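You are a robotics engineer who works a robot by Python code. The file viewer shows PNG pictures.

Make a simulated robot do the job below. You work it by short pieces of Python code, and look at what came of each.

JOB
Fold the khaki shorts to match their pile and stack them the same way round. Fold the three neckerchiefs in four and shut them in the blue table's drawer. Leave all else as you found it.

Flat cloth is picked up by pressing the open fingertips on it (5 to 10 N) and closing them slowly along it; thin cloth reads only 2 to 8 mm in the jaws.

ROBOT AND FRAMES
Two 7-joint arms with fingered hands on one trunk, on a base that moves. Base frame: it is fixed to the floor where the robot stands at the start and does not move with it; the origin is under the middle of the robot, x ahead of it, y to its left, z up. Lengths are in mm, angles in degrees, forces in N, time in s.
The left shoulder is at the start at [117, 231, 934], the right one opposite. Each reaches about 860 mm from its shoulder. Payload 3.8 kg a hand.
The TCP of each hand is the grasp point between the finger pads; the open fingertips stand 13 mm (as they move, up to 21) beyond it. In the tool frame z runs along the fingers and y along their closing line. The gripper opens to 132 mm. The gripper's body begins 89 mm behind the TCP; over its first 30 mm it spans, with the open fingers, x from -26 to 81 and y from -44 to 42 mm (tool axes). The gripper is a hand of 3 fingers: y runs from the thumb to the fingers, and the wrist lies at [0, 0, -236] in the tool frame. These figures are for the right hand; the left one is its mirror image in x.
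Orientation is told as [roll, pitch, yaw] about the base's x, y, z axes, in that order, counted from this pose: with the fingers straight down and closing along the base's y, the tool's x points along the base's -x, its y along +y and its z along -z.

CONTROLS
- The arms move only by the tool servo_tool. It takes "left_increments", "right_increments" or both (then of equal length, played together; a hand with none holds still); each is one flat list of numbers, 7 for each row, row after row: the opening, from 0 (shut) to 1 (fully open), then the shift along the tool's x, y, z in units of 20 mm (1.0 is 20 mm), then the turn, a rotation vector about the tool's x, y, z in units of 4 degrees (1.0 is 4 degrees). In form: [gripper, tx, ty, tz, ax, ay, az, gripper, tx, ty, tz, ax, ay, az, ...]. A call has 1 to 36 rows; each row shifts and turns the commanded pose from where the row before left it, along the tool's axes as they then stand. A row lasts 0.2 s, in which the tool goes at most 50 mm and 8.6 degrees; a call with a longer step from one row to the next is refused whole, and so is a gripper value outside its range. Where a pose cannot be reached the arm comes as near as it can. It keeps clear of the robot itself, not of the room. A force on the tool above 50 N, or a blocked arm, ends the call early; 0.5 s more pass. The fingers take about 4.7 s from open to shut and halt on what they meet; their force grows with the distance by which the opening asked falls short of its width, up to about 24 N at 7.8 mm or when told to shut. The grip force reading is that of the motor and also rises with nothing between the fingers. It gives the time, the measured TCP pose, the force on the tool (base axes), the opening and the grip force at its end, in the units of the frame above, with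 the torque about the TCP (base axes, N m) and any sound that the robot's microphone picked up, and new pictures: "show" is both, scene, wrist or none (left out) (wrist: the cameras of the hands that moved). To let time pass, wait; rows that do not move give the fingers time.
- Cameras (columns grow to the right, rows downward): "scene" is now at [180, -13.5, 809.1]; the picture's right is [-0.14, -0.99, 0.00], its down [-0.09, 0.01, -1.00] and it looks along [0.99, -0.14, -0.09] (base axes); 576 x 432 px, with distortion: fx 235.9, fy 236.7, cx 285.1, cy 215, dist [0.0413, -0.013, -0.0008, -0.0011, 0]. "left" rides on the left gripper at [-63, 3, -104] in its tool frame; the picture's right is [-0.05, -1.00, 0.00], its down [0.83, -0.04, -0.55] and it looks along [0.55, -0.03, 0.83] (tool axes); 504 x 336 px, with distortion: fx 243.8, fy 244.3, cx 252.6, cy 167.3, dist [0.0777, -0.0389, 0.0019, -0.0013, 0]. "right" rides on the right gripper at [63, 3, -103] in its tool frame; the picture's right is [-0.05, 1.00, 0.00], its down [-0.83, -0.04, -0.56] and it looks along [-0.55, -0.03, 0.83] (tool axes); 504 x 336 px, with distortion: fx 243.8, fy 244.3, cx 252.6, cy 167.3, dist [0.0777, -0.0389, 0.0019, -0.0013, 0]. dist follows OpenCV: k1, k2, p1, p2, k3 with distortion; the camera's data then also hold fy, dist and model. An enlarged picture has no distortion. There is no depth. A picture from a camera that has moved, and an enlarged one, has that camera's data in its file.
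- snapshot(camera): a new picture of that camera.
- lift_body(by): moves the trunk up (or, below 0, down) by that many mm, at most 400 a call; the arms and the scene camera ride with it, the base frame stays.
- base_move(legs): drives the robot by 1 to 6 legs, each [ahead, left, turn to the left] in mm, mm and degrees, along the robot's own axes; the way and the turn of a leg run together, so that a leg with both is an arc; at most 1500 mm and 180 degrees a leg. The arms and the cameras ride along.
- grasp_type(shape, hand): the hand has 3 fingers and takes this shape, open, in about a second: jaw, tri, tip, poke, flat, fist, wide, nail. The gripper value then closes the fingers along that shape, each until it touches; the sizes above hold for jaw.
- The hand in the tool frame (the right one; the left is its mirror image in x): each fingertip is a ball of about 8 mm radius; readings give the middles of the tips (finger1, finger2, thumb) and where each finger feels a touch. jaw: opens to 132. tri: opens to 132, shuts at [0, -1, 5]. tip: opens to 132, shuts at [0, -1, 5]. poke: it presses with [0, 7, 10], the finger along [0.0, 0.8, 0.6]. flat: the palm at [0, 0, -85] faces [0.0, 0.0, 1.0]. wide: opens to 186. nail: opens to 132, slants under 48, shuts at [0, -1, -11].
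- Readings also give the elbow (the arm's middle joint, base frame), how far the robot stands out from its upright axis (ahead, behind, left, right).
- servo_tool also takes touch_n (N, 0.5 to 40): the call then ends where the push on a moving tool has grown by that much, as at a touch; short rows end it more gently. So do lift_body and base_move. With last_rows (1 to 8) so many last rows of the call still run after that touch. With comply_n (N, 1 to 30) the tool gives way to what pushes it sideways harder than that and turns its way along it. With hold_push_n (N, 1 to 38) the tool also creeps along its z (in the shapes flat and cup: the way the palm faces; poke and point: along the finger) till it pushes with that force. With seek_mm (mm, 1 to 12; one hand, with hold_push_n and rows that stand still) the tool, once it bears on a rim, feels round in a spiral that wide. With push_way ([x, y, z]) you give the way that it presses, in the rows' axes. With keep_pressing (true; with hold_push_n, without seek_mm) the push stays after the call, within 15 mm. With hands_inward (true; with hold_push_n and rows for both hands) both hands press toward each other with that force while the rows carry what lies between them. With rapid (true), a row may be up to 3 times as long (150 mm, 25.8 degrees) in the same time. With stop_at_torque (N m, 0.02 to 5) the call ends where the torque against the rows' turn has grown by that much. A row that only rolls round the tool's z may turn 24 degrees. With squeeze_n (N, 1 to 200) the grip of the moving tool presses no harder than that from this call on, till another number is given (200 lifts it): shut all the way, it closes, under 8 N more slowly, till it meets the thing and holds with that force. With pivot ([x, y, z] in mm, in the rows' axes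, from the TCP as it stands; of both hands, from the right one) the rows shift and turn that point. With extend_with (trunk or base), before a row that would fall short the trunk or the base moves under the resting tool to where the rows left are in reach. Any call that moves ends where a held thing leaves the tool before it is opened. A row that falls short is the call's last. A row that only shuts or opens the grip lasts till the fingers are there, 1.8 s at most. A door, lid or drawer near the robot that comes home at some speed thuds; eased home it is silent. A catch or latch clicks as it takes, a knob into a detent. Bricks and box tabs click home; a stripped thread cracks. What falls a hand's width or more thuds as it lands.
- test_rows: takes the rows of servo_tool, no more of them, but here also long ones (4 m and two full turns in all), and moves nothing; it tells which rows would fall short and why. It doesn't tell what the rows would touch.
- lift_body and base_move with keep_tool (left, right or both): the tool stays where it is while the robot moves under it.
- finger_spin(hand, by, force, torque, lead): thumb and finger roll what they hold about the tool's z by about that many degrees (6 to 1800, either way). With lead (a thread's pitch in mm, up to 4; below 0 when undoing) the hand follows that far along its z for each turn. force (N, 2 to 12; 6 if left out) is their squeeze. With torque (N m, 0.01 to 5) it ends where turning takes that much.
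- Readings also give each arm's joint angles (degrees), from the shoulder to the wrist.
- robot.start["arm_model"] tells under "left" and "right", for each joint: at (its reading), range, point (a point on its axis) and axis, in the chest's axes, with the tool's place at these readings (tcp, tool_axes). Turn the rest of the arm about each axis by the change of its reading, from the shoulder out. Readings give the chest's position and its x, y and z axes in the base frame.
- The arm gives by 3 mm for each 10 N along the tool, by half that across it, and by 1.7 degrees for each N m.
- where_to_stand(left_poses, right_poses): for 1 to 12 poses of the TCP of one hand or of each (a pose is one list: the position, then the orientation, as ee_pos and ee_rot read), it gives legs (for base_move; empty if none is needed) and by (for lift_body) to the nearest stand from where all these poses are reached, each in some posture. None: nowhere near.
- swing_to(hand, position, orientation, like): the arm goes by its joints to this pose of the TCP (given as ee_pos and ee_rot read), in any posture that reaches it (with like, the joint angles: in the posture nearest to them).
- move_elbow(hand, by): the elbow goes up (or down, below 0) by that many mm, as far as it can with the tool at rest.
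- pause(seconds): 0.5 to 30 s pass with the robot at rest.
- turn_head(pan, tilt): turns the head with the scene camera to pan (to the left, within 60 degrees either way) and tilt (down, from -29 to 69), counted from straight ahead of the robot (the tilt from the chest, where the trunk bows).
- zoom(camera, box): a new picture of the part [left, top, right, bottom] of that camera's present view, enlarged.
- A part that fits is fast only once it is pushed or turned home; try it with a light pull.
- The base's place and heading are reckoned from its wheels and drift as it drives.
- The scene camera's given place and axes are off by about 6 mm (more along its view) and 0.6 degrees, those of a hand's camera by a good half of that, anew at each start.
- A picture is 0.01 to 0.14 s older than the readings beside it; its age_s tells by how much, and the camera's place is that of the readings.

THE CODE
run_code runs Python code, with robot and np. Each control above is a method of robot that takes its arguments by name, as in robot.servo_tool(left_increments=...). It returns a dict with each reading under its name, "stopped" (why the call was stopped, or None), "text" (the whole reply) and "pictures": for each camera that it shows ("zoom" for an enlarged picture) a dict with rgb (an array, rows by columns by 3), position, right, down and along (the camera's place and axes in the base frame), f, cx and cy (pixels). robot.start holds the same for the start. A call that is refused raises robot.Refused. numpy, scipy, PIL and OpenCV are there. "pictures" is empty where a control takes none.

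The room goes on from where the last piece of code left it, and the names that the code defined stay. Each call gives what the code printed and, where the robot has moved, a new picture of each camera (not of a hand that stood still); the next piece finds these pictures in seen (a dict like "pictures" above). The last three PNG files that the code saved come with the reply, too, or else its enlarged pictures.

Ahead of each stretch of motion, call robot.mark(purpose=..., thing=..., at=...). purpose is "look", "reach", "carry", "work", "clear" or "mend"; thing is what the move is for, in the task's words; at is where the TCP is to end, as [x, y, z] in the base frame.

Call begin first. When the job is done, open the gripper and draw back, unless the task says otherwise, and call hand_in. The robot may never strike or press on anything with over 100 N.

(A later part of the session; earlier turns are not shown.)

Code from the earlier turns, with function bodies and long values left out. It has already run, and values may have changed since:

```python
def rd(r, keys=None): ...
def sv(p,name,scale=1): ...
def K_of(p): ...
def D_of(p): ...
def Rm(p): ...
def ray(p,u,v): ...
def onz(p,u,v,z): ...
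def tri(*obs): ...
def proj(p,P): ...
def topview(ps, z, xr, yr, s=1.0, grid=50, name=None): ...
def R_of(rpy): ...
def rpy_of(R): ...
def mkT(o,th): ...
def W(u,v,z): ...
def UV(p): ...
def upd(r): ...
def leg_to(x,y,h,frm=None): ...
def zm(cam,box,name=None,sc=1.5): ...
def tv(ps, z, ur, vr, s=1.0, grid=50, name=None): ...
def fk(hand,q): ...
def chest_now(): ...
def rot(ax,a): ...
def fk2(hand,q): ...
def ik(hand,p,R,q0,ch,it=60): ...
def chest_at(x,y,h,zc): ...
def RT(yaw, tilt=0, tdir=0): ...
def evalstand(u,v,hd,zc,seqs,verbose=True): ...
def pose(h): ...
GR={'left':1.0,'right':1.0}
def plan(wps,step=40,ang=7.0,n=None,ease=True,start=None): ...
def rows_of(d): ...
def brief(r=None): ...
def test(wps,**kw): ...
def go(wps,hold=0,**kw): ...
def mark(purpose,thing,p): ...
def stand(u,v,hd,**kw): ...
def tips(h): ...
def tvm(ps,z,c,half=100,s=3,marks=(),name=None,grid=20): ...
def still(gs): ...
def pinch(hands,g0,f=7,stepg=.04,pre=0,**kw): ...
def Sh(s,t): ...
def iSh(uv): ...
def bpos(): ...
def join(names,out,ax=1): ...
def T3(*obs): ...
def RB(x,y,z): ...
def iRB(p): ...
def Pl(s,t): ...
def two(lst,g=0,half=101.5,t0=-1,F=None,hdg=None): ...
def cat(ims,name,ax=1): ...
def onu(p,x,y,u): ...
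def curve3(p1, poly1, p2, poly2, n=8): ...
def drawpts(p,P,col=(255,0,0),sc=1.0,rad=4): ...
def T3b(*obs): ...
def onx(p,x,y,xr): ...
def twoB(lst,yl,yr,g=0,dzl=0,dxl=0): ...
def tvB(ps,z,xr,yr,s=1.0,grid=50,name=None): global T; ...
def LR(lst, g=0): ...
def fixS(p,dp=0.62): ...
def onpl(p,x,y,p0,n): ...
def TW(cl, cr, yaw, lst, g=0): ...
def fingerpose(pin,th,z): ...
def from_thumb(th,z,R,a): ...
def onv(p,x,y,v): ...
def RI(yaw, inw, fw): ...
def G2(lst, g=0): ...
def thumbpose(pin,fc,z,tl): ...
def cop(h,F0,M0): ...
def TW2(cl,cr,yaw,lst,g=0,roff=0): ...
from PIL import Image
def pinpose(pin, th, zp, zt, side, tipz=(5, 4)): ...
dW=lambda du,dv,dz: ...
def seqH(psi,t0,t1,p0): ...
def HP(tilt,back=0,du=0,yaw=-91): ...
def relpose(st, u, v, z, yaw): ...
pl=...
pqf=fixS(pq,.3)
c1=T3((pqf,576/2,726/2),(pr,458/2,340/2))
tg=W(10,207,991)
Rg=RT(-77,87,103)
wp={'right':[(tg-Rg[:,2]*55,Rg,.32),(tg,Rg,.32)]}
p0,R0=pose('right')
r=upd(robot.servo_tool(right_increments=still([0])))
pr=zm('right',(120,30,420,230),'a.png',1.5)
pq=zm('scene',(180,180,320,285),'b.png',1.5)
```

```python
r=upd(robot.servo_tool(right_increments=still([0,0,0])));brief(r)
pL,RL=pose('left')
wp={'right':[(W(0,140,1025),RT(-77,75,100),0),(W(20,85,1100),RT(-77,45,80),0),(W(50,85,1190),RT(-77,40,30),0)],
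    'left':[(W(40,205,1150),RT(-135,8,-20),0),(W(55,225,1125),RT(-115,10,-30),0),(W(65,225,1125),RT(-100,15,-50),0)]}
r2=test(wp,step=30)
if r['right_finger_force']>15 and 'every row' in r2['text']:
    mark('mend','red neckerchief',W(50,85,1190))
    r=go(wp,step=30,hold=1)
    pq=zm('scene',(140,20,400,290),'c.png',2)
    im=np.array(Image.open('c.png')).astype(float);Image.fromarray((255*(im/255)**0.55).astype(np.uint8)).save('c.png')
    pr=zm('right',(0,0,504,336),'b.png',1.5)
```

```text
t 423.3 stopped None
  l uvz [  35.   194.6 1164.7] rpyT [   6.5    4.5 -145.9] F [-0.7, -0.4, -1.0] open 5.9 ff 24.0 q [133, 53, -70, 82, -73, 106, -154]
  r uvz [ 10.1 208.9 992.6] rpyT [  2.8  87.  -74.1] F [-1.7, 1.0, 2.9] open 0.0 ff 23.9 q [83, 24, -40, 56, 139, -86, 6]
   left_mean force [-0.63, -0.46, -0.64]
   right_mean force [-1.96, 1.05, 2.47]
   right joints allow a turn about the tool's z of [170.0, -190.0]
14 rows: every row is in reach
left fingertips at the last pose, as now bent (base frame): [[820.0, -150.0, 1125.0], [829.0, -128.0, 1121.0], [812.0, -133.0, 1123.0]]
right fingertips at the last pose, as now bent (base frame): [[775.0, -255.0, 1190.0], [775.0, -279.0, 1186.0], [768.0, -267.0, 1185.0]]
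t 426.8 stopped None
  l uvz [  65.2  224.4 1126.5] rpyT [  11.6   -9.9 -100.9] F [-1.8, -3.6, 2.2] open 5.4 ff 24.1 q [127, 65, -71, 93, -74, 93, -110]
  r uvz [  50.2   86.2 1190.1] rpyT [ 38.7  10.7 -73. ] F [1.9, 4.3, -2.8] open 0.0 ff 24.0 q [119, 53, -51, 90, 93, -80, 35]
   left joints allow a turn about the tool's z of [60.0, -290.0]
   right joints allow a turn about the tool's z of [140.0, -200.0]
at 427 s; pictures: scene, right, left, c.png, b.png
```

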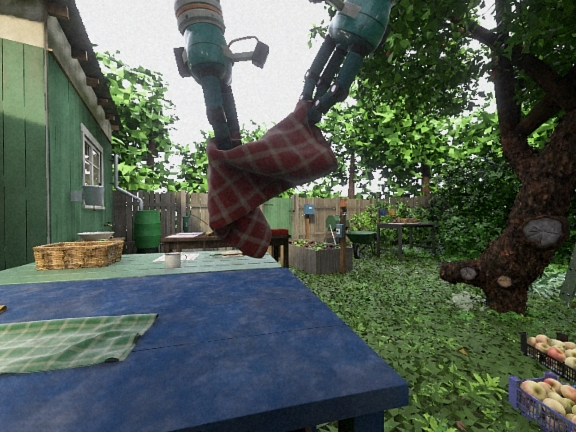

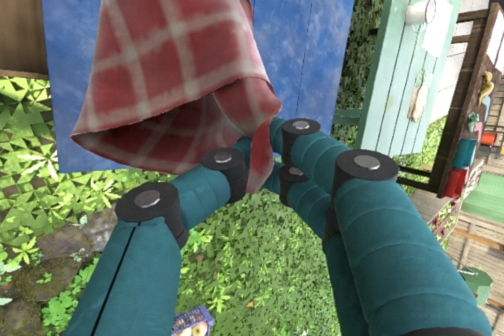

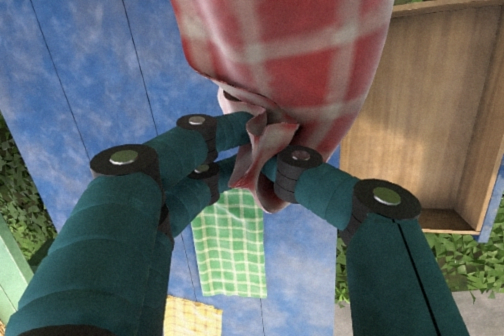

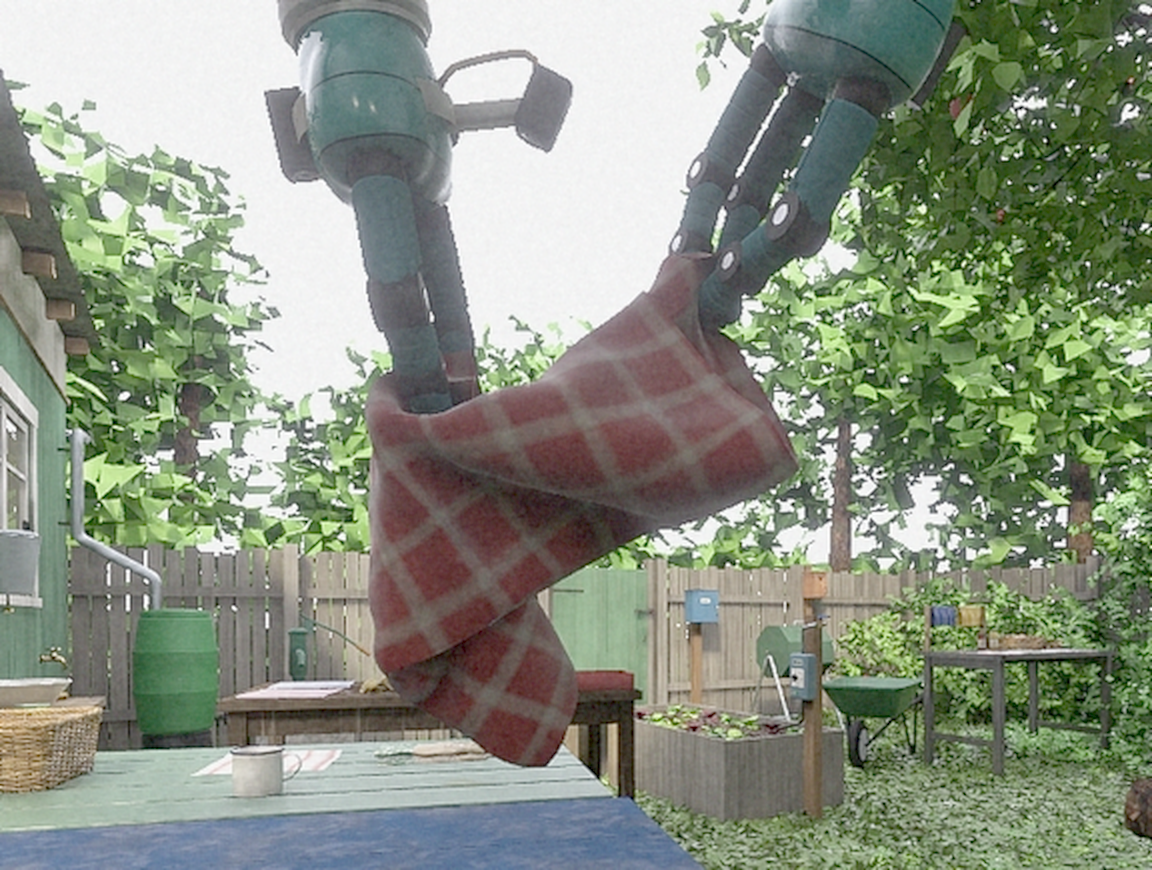

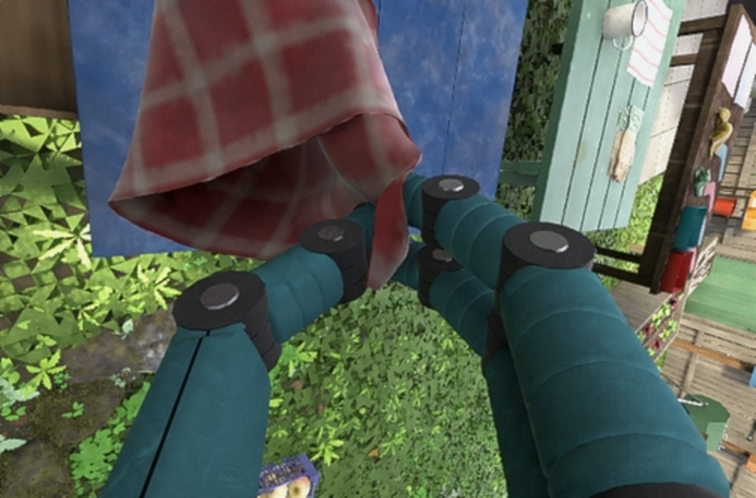

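```python
pL,RL=pose('left');pR,RR=pose('right')
mark('mend','red neckerchief',W(40,330,1050))
r=upd(robot.servo_tool(left_increments=still([.3])));GR['left']=.3
wp={'left':[(pL+dW(0,30,25),RL,.36),(W(45,340,1110),RT(-80,35,-60),.36)],
    'right':[(pR+dW(0,5,15),RR,0),(W(50,110,1235),RT(-77,40,20),0)]}
r=go(wp,hold=4)
pq=zm('scene',(170,20,430,380),'c.png',2)
im=np.array(Image.open('c.png')).astype(float);Image.fromarray((255*(im/255)**0.55).astype(np.uint8)).save('c.png')
pr=zm('right',(0,0,504,336),'b.png',1.5)
pl=zm('left',(0,0,504,336),'a.png',1.5)
```

```text
t 431.2 stopped None
  l uvz [  44.4  340.6 1109.9] rpyT [ 13.8 -32.2 -84.2] F [0.1, -0.2, -0.1] open 47.8 ff 0.0 q [114, 101, -64, 122, -70, 68, -98]
  r uvz [  50.   110.3 1234.5] rpyT [ 39.8   4.6 -75.7] F [0.9, 0.7, -0.2] open 0.0 ff 24.4 q [127, 48, -53, 87, 89, -86, 39]
   left_mean force [0.08, -0.24, -0.27]
   right_mean force [0.89, 0.73, -0.05]
   left joints allow a turn about the tool's z of [70.0, -270.0]
   right joints allow a turn about the tool's z of [130.0, -210.0]
at 433 s; pictures: scene, right, left, c.png, b.png, a.png
```

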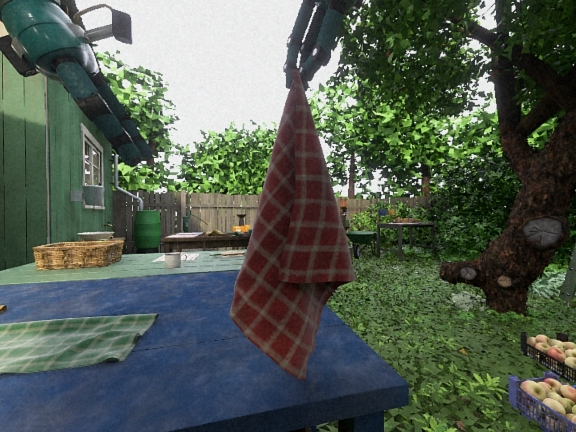

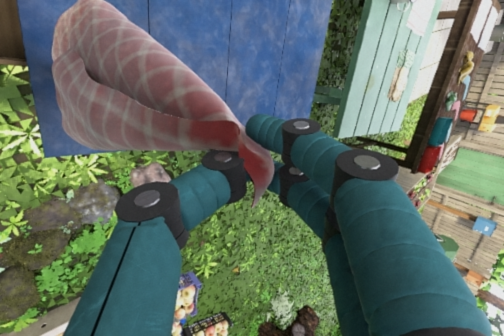

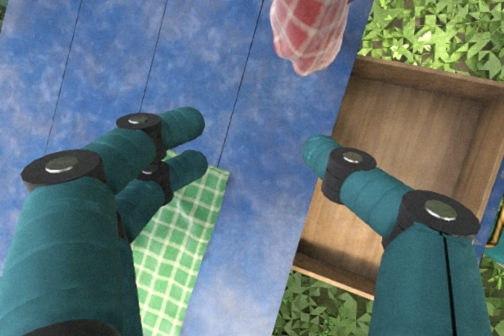

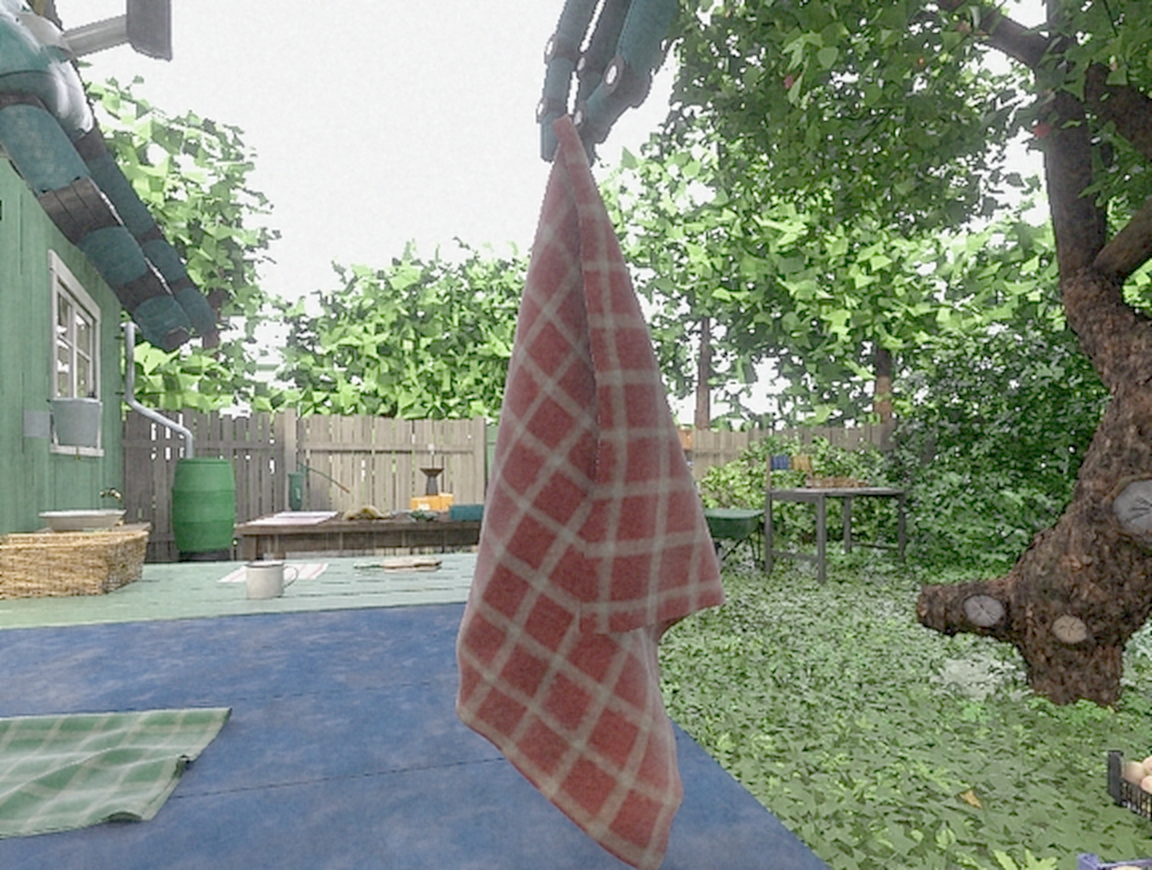

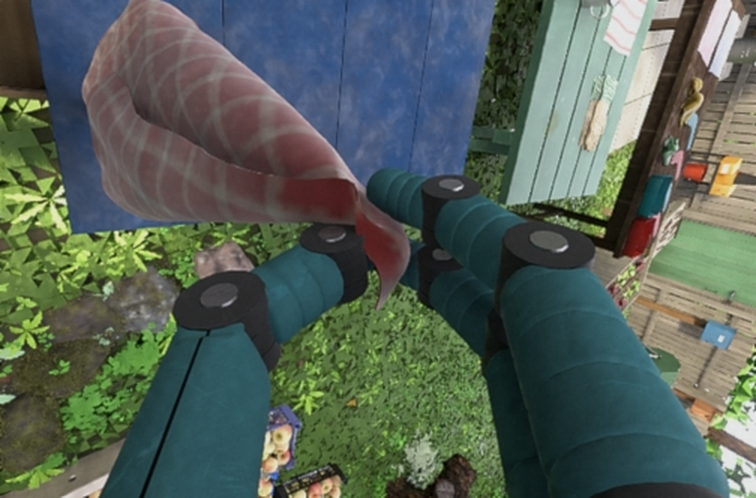

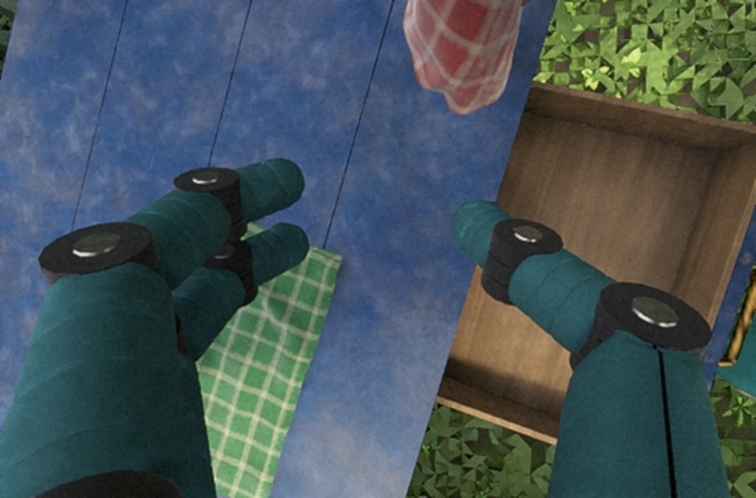

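```python
def gam(name,g=.55):
    im=np.array(Image.open(name)).astype(float);Image.fromarray((255*(im/255)**g).astype(np.uint8)).save(name)
pq=fixS(zm('scene',(225,230,365,335),'c.png',2),.3);gam('c.png')
pr=zm('right',(30,0,180,150),'b.png',2)
pl=zm('left',(250,0,380,87),'a.png',2)
```

```text
at 435 s; pictures: c.png, b.png, a.png
```

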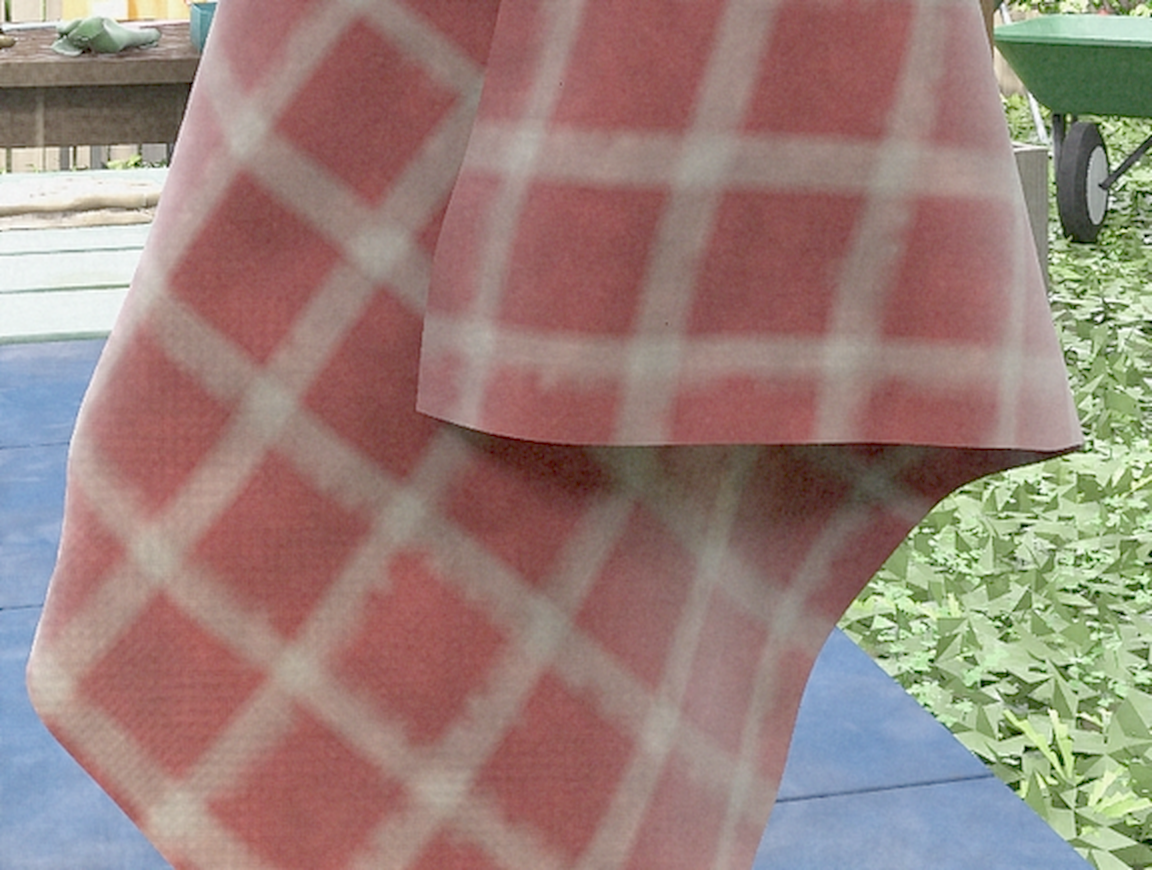

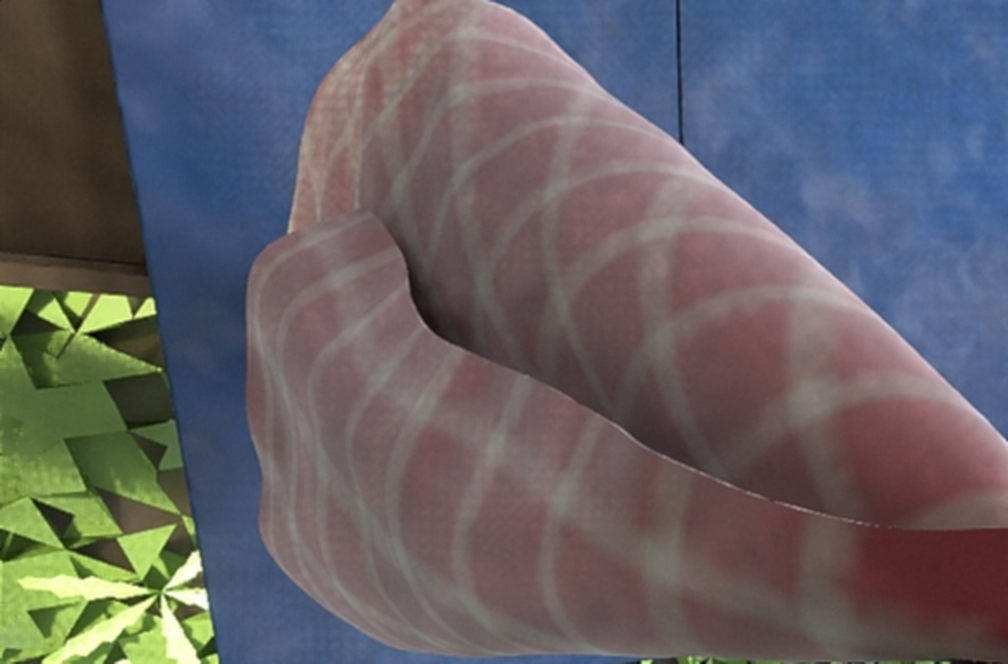

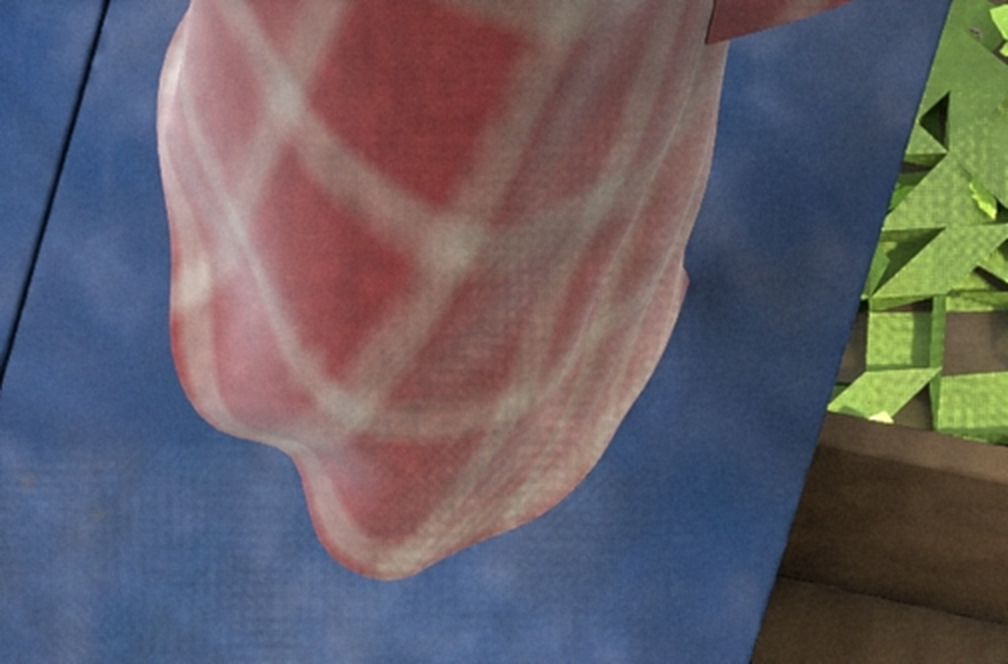

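```python
print('corner',T3((pq,416/2,410/2),(pl,707/2,44/2)),T3((pq,416/2,410/2),(pr,370/2,211/2)),T3((pr,370/2,211/2),(pl,707/2,44/2)))
print('flap bottom',T3((pq,640/2,443/2),(pr,255/2,262/2)),T3((pq,470/2,430/2),(pr,330/2,220/2)),T3((pq,1083/2,447/2),(pr,262/2,540/2)))
print('body xing',T3((pq,160/2,552/2),(pl,458/2,245/2)),T3((pq,275/2,402/2),(pl,550/2,25/2)),T3((pq,297/2,675/2),(pl,615/2,190/2)),T3((pq,160/2,552/2),(pl,530/2,400/2)),T3((pq,50/2,690/2),(pl,350/2,410/2)))
print('left bulge bottom',T3((pq,35/2,705/2),(pl,385/2,578/2)))
ps=fixS(robot.snapshot(camera='scene')['pictures']['scene'],.3)
print('tip',T3((ps,304,378),(pl,688/2,280/2)))
```

```text
corner (array([ 25.1, 151.2, 937.3]), [1.5, 1.5]) (array([ 21.2, 153.8, 939.5]), [2.9, 2.9]) (array([ 23.5, 156.3, 941.7]), [1.8, 1.8])
flap bottom (array([ -8. , 132.4, 940.5]), [9.9, 9.9]) (array([ 11.6, 148.9, 938.5]), [4.7, 4.7]) (array([-18.6,  61.6, 936.4]), [9.5, 9.5])
body xing (array([ 53.7, 183.1, 912.2]), [7.5, 7.5]) (array([ 47.4, 163.9, 939.2]), [7.4, 7.4]) (array([ 32.8, 162.1, 896.7]), [7.8, 7.8]) (array([ 36.8, 193.8, 913.1]), [2.7, 2.7]) (array([ 66.3, 200.8, 884.8]), [8.1, 8.1])
left bulge bottom (array([ 54.3, 214.6, 882.3]), [3.6, 3.6])
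tip (array([ 15.7, 113.9, 802.8]), [2.3, 2.3])
at 435 s; pictures: none, as the robot has not moved
```

```python
mark('mend','red neckerchief',W(40,120,1250))
wp={'right':[(W(45,112,1250),RT(-135,30,30),0),(W(40,115,1250),RT(-192,28,45),0)],
    'left':[(W(20,325,1050),RT(-65,55,-55),.36),(W(-10,310,990),RT(-50,70,-50),.36)]}
r=test(wp,ang=8.3)
if 'every row' in r['text']:
    r=go(wp,ang=8.3,hold=4)
    pq=fixS(zm('scene',(170,40,430,400),'c.png',2),.3);gam('c.png')
    pr=zm('right',(0,0,504,336),'b.png',2)
    pl=zm('left',(0,0,504,336),'a.png',2)
```

```text
16 rows: left hand would fall short: row 11, 12, 13, 14, 15, 16 (row 11: joint 4 at its end (1 is at the shoulder); short by 6.0 mm and 2.0 degrees; the last pose is in reach with the trunk moved by 50.0 mm; with extend_with the robot looks for a place from which the rows are in reach)
left fingertips at the last pose, as now bent (base frame): [[801.0, -29.0, 999.0], [796.0, -22.0, 977.0], [740.0, -53.0, 988.0]]
right fingertips at the last pose, as now bent (base frame): [[777.0, -244.0, 1246.0], [757.0, -231.0, 1241.0], [768.0, -234.0, 1248.0]]
at 435 s; pictures: scene
```

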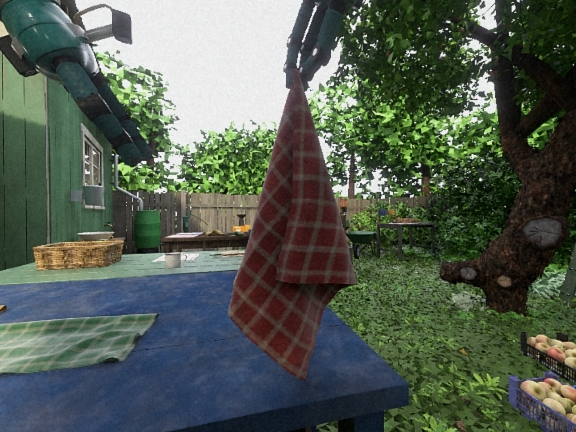

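```python
mark('mend','red neckerchief',W(115,115,1250))
wp={'right':[(W(85,112,1250),RT(-135,33,25),0),(W(115,115,1250),RT(-192,30,35),0)],
    'left':[(W(50,325,1050),RT(-68,55,-62),.36),(W(65,310,990),RT(-60,72,-60),.36)]}
r=test(wp,ang=8.3)
if 'every row' in r['text']:
    r=go(wp,ang=8.3,hold=4)
    pq=fixS(zm('scene',(170,40,430,400),'c.png',2),.3);gam('c.png')
    pr=zm('right',(0,0,504,336),'b.png',2)
    pl=zm('left',(0,0,504,336),'a.png',2)
```

```text
16 rows: every row is in reach
left fingertips at the last pose, as now bent (base frame): [[873.0, -54.0, 1000.0], [870.0, -47.0, 977.0], [809.0, -67.0, 989.0]]
right fingertips at the last pose, as now bent (base frame): [[850.0, -263.0, 1247.0], [831.0, -250.0, 1241.0], [841.0, -253.0, 1248.0]]
t 440.8 stopped None
  l uvz [ 65.2 309.4 990. ] rpyT [  0.1 -72.  -60.1] F [-0.5, 0.0, -0.1] open 47.8 ff 0.1 q [20, 68, 5, 132, -114, 36, -83]
  r uvz [ 115.1  115.  1249.8] rpyT [-22.8  20.3 164.2] F [-0.1, 1.0, -0.2] open 0.0 ff 24.0 q [136, 29, -54, 40, 94, -94, 128]
   left_mean force [-0.13, -0.14, -0.27]
   right_mean force [0.2, 0.93, -0.15]
   left joints allow a turn about the tool's z of [150.0, -300.0]
   right joints allow a turn about the tool's z of [40.0, -300.0]
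at 443 s; pictures: scene, right, left, c.png, b.png, a.png
```

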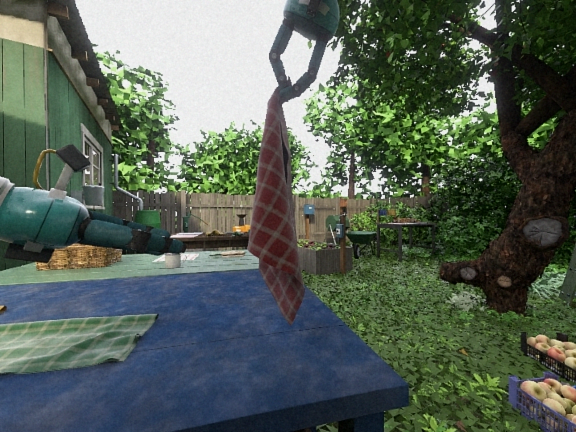

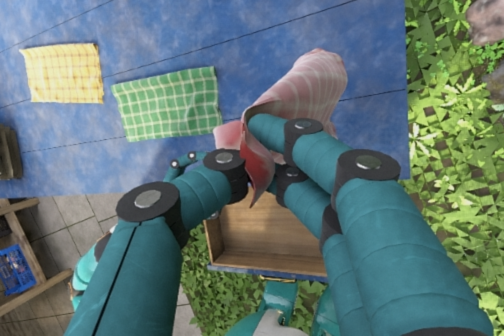

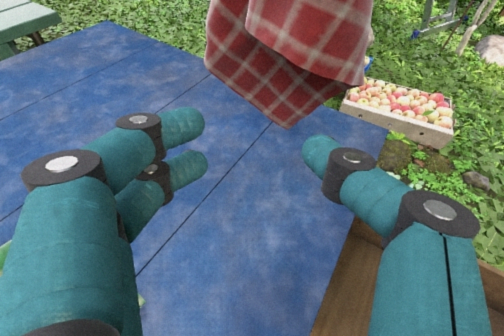

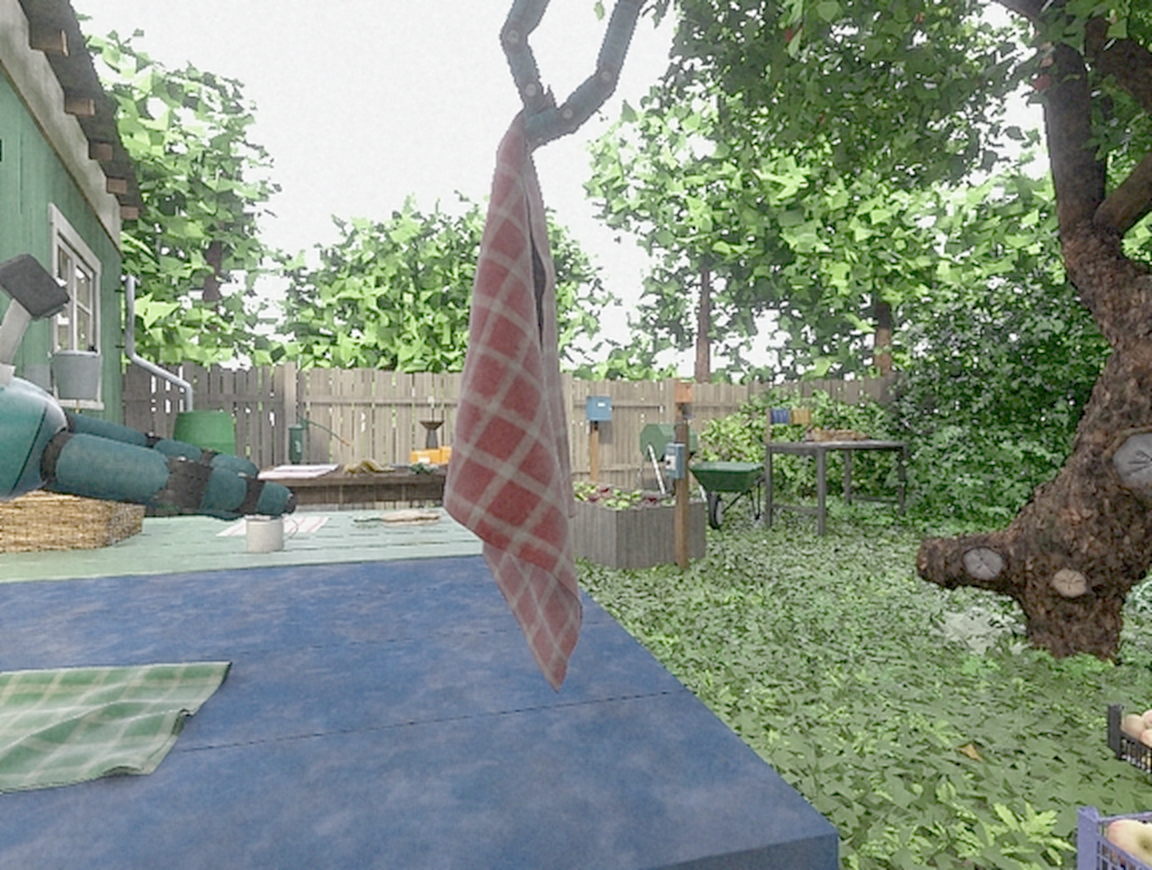

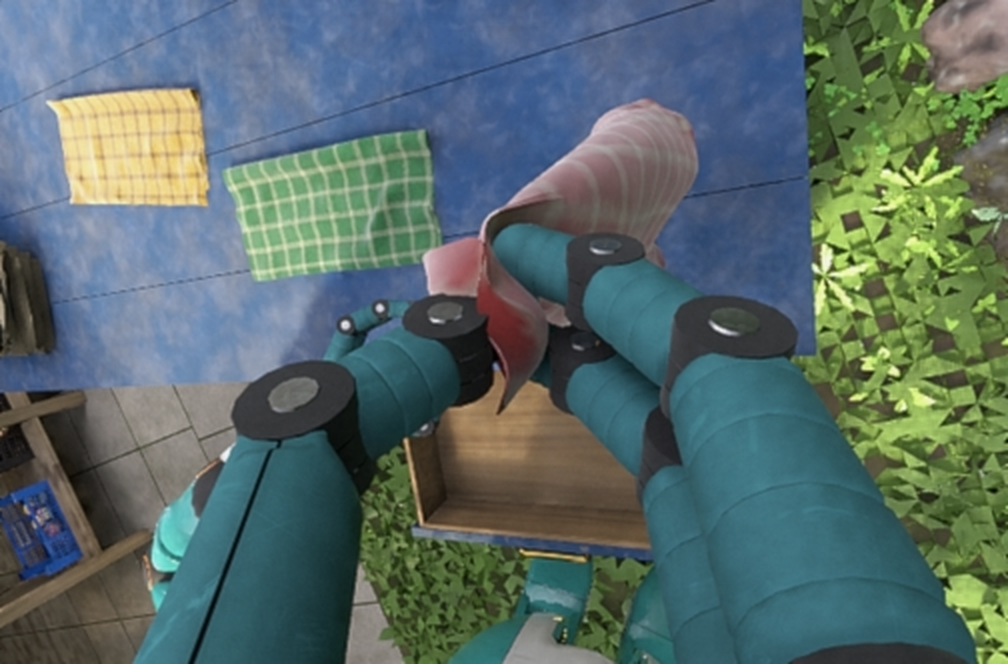

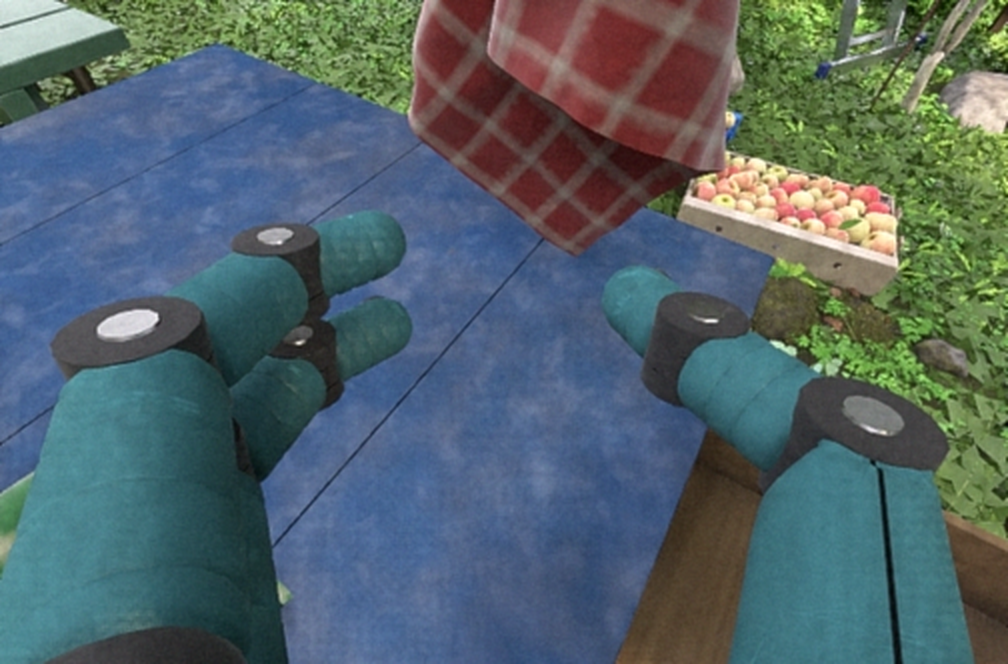

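```python
pq=fixS(zm('scene',(215,180,345,330),'c.png',2),.3);gam('c.png')
pr=zm('right',(190,35,370,175),'b.png',2);gam('b.png',.8)
pl=zm('left',(190,0,390,133),'a.png',2);gam('a.png',.7)
```

```text
at 445 s; pictures: c.png, b.png, a.png
```

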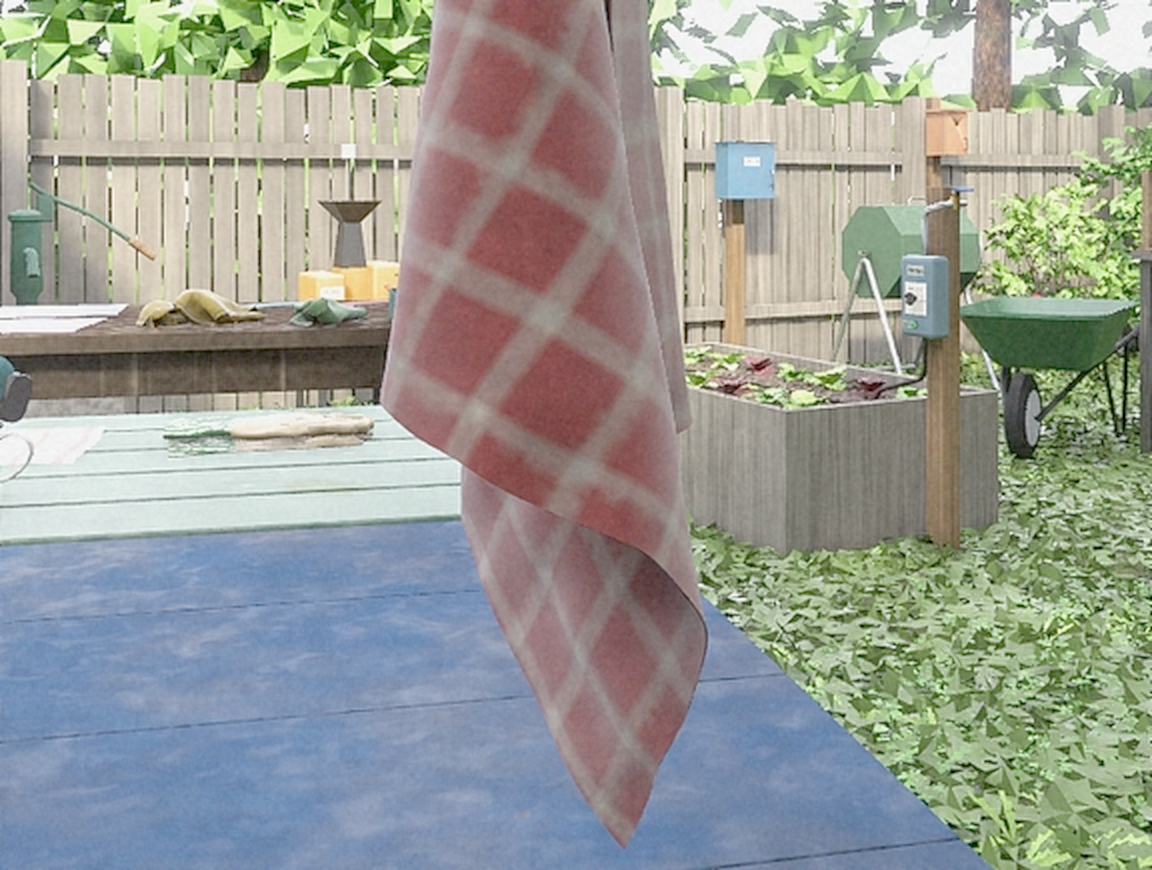

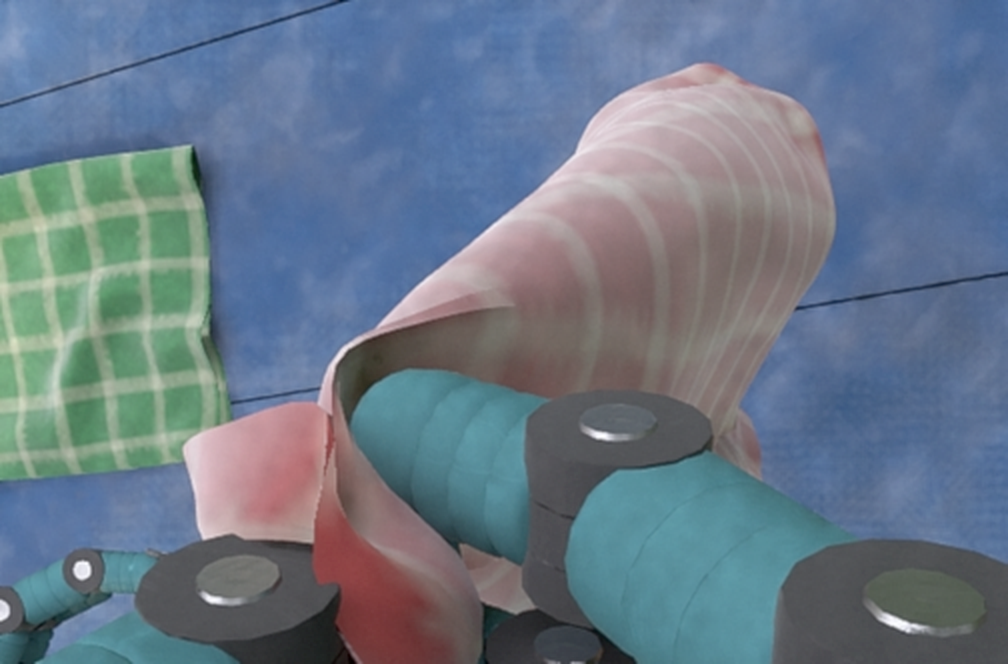

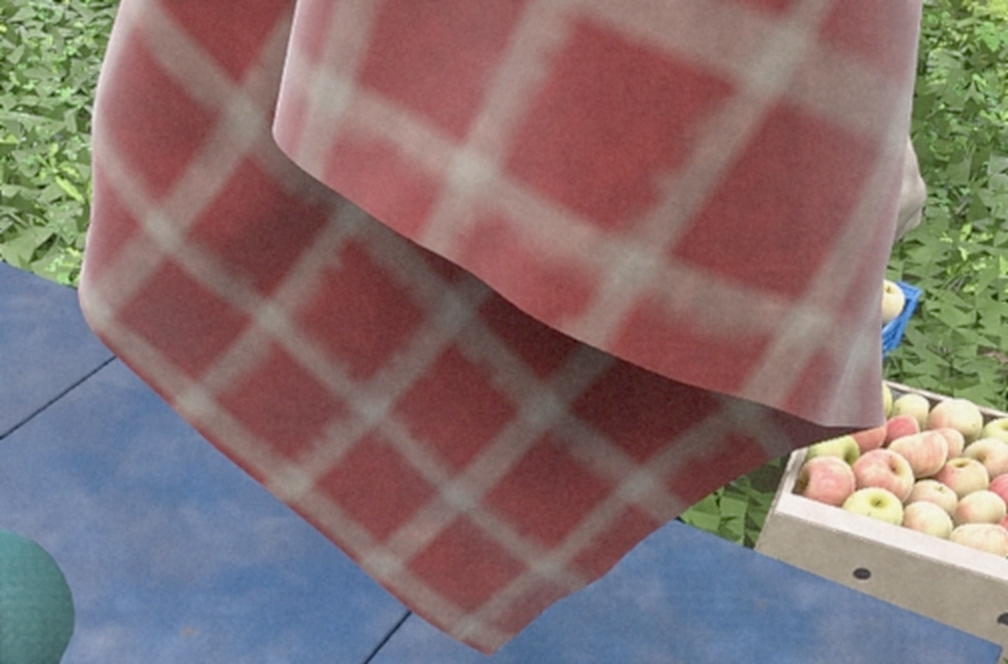

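```python
print('fold',T3((pq,384/2,407/2),(pl,277/2,140/2)),T3((pq,384/2,407/2),(pr,185/2,445/2)),T3((pl,275/2,135/2),(pr,185/2,445/2)))
print('x8',T3((pq,402/2,378/2),(pl,472/2,178/2)),T3((pq,480/2,415/2),(pl,640/2,265/2)),T3((pq,580/2,468/2),(pl,808/2,325/2)),T3((pq,402/2,378/2),(pl,335/2,95/2)),T3((pq,480/2,415/2),(pl,472/2,178/2)),T3((pq,580/2,468/2),(pl,640/2,265/2)))
print('near fold',T3((pq,640/2,552/2),(pl,885/2,425/2)),'tip',T3((pq,626/2,848/2),(pl,490/2,655/2)),'far bulge',T3((pq,465/2,520/2),(pl,90/2,320/2)))
```

```text
fold (array([158.7, 170.5, 970.2]), [9.2, 9.2]) (array([126. , 226.2, 997.4]), [56.8, 56.8]) (array([ 120.2,  263.3, 1027.6]), [17.4, 17.4])
x8 (array([117.4, 171.6, 980.1]), [4.4, 4.4]) (array([ 88.8, 154.5, 969.6]), [1.3, 1.3]) (array([ 59.2, 133.3, 958.6]), [0.8, 0.8]) (array([148.9, 166.4, 980. ]), [8.4, 8.4]) (array([128.3, 145.9, 967.2]), [5.1, 5.1]) (array([ 97.1, 122.9, 952.7]), [2.4, 2.4])
near fold (array([ 38.8, 123.3, 939.9]), [0.1, 0.1]) tip (array([116. , 106.7, 825.9]), [3.6, 3.6]) far bulge (array([235.8, 135.2, 904.5]), [1.6, 1.6])
at 445 s; pictures: none, as the robot has not moved
```

```python
mark('mend','red neckerchief',W(60,130,1250))
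wp={'right':[(W(88,122,1250),RT(-150,32,48),0),(W(60,130,1250),RT(-108,33,58),0)],
    'left':[(W(70,305,995),RT(-85,78,-85),.36),(W(70,290,1000),RT(-108,82,-108),.36)]}
r=test(wp,ang=7)
if 'every row' in r['text']:
    r=go(wp,ang=7,hold=4)
    pq=fixS(zm('scene',(160,150,380,380),'c.png',2),.3);gam('c.png')
    pr=zm('right',(0,0,504,336),'b.png',2)
    pl=zm('left',(100,0,400,200),'a.png',2)
```

```text
13 rows: every row is in reach
left fingertips at the last pose, as now bent (base frame): [[863.0, -97.0, 1011.0], [864.0, -94.0, 987.0], [810.0, -60.0, 999.0]]
right fingertips at the last pose, as now bent (base frame): [[801.0, -218.0, 1252.0], [787.0, -234.0, 1240.0], [790.0, -225.0, 1248.0]]
t 448.6 stopped None
  l uvz [  69.6  290.4 1000.4] rpyT [   0.6  -82.1 -108.7] F [-0.3, -0.3, -0.4] open 47.8 ff 0.0 q [47, 54, -2, 87, -49, 79, -158]
  r uvz [  60.1  130.2 1250.4] rpyT [   8.6   31.9 -105.7] F [-0.5, 0.8, -0.2] open 0.0 ff 23.6 q [130, 36, -47, 54, 104, -98, 55]
   left_mean force [-0.07, -0.16, -0.23]
   right_mean force [-0.48, 0.61, -0.23]
   left joints allow a turn about the tool's z of [20.0, -360.0]
   right joints allow a turn about the tool's z of [120.0, -220.0]
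at 451 s; pictures: scene, right, left, c.png, b.png, a.png
```

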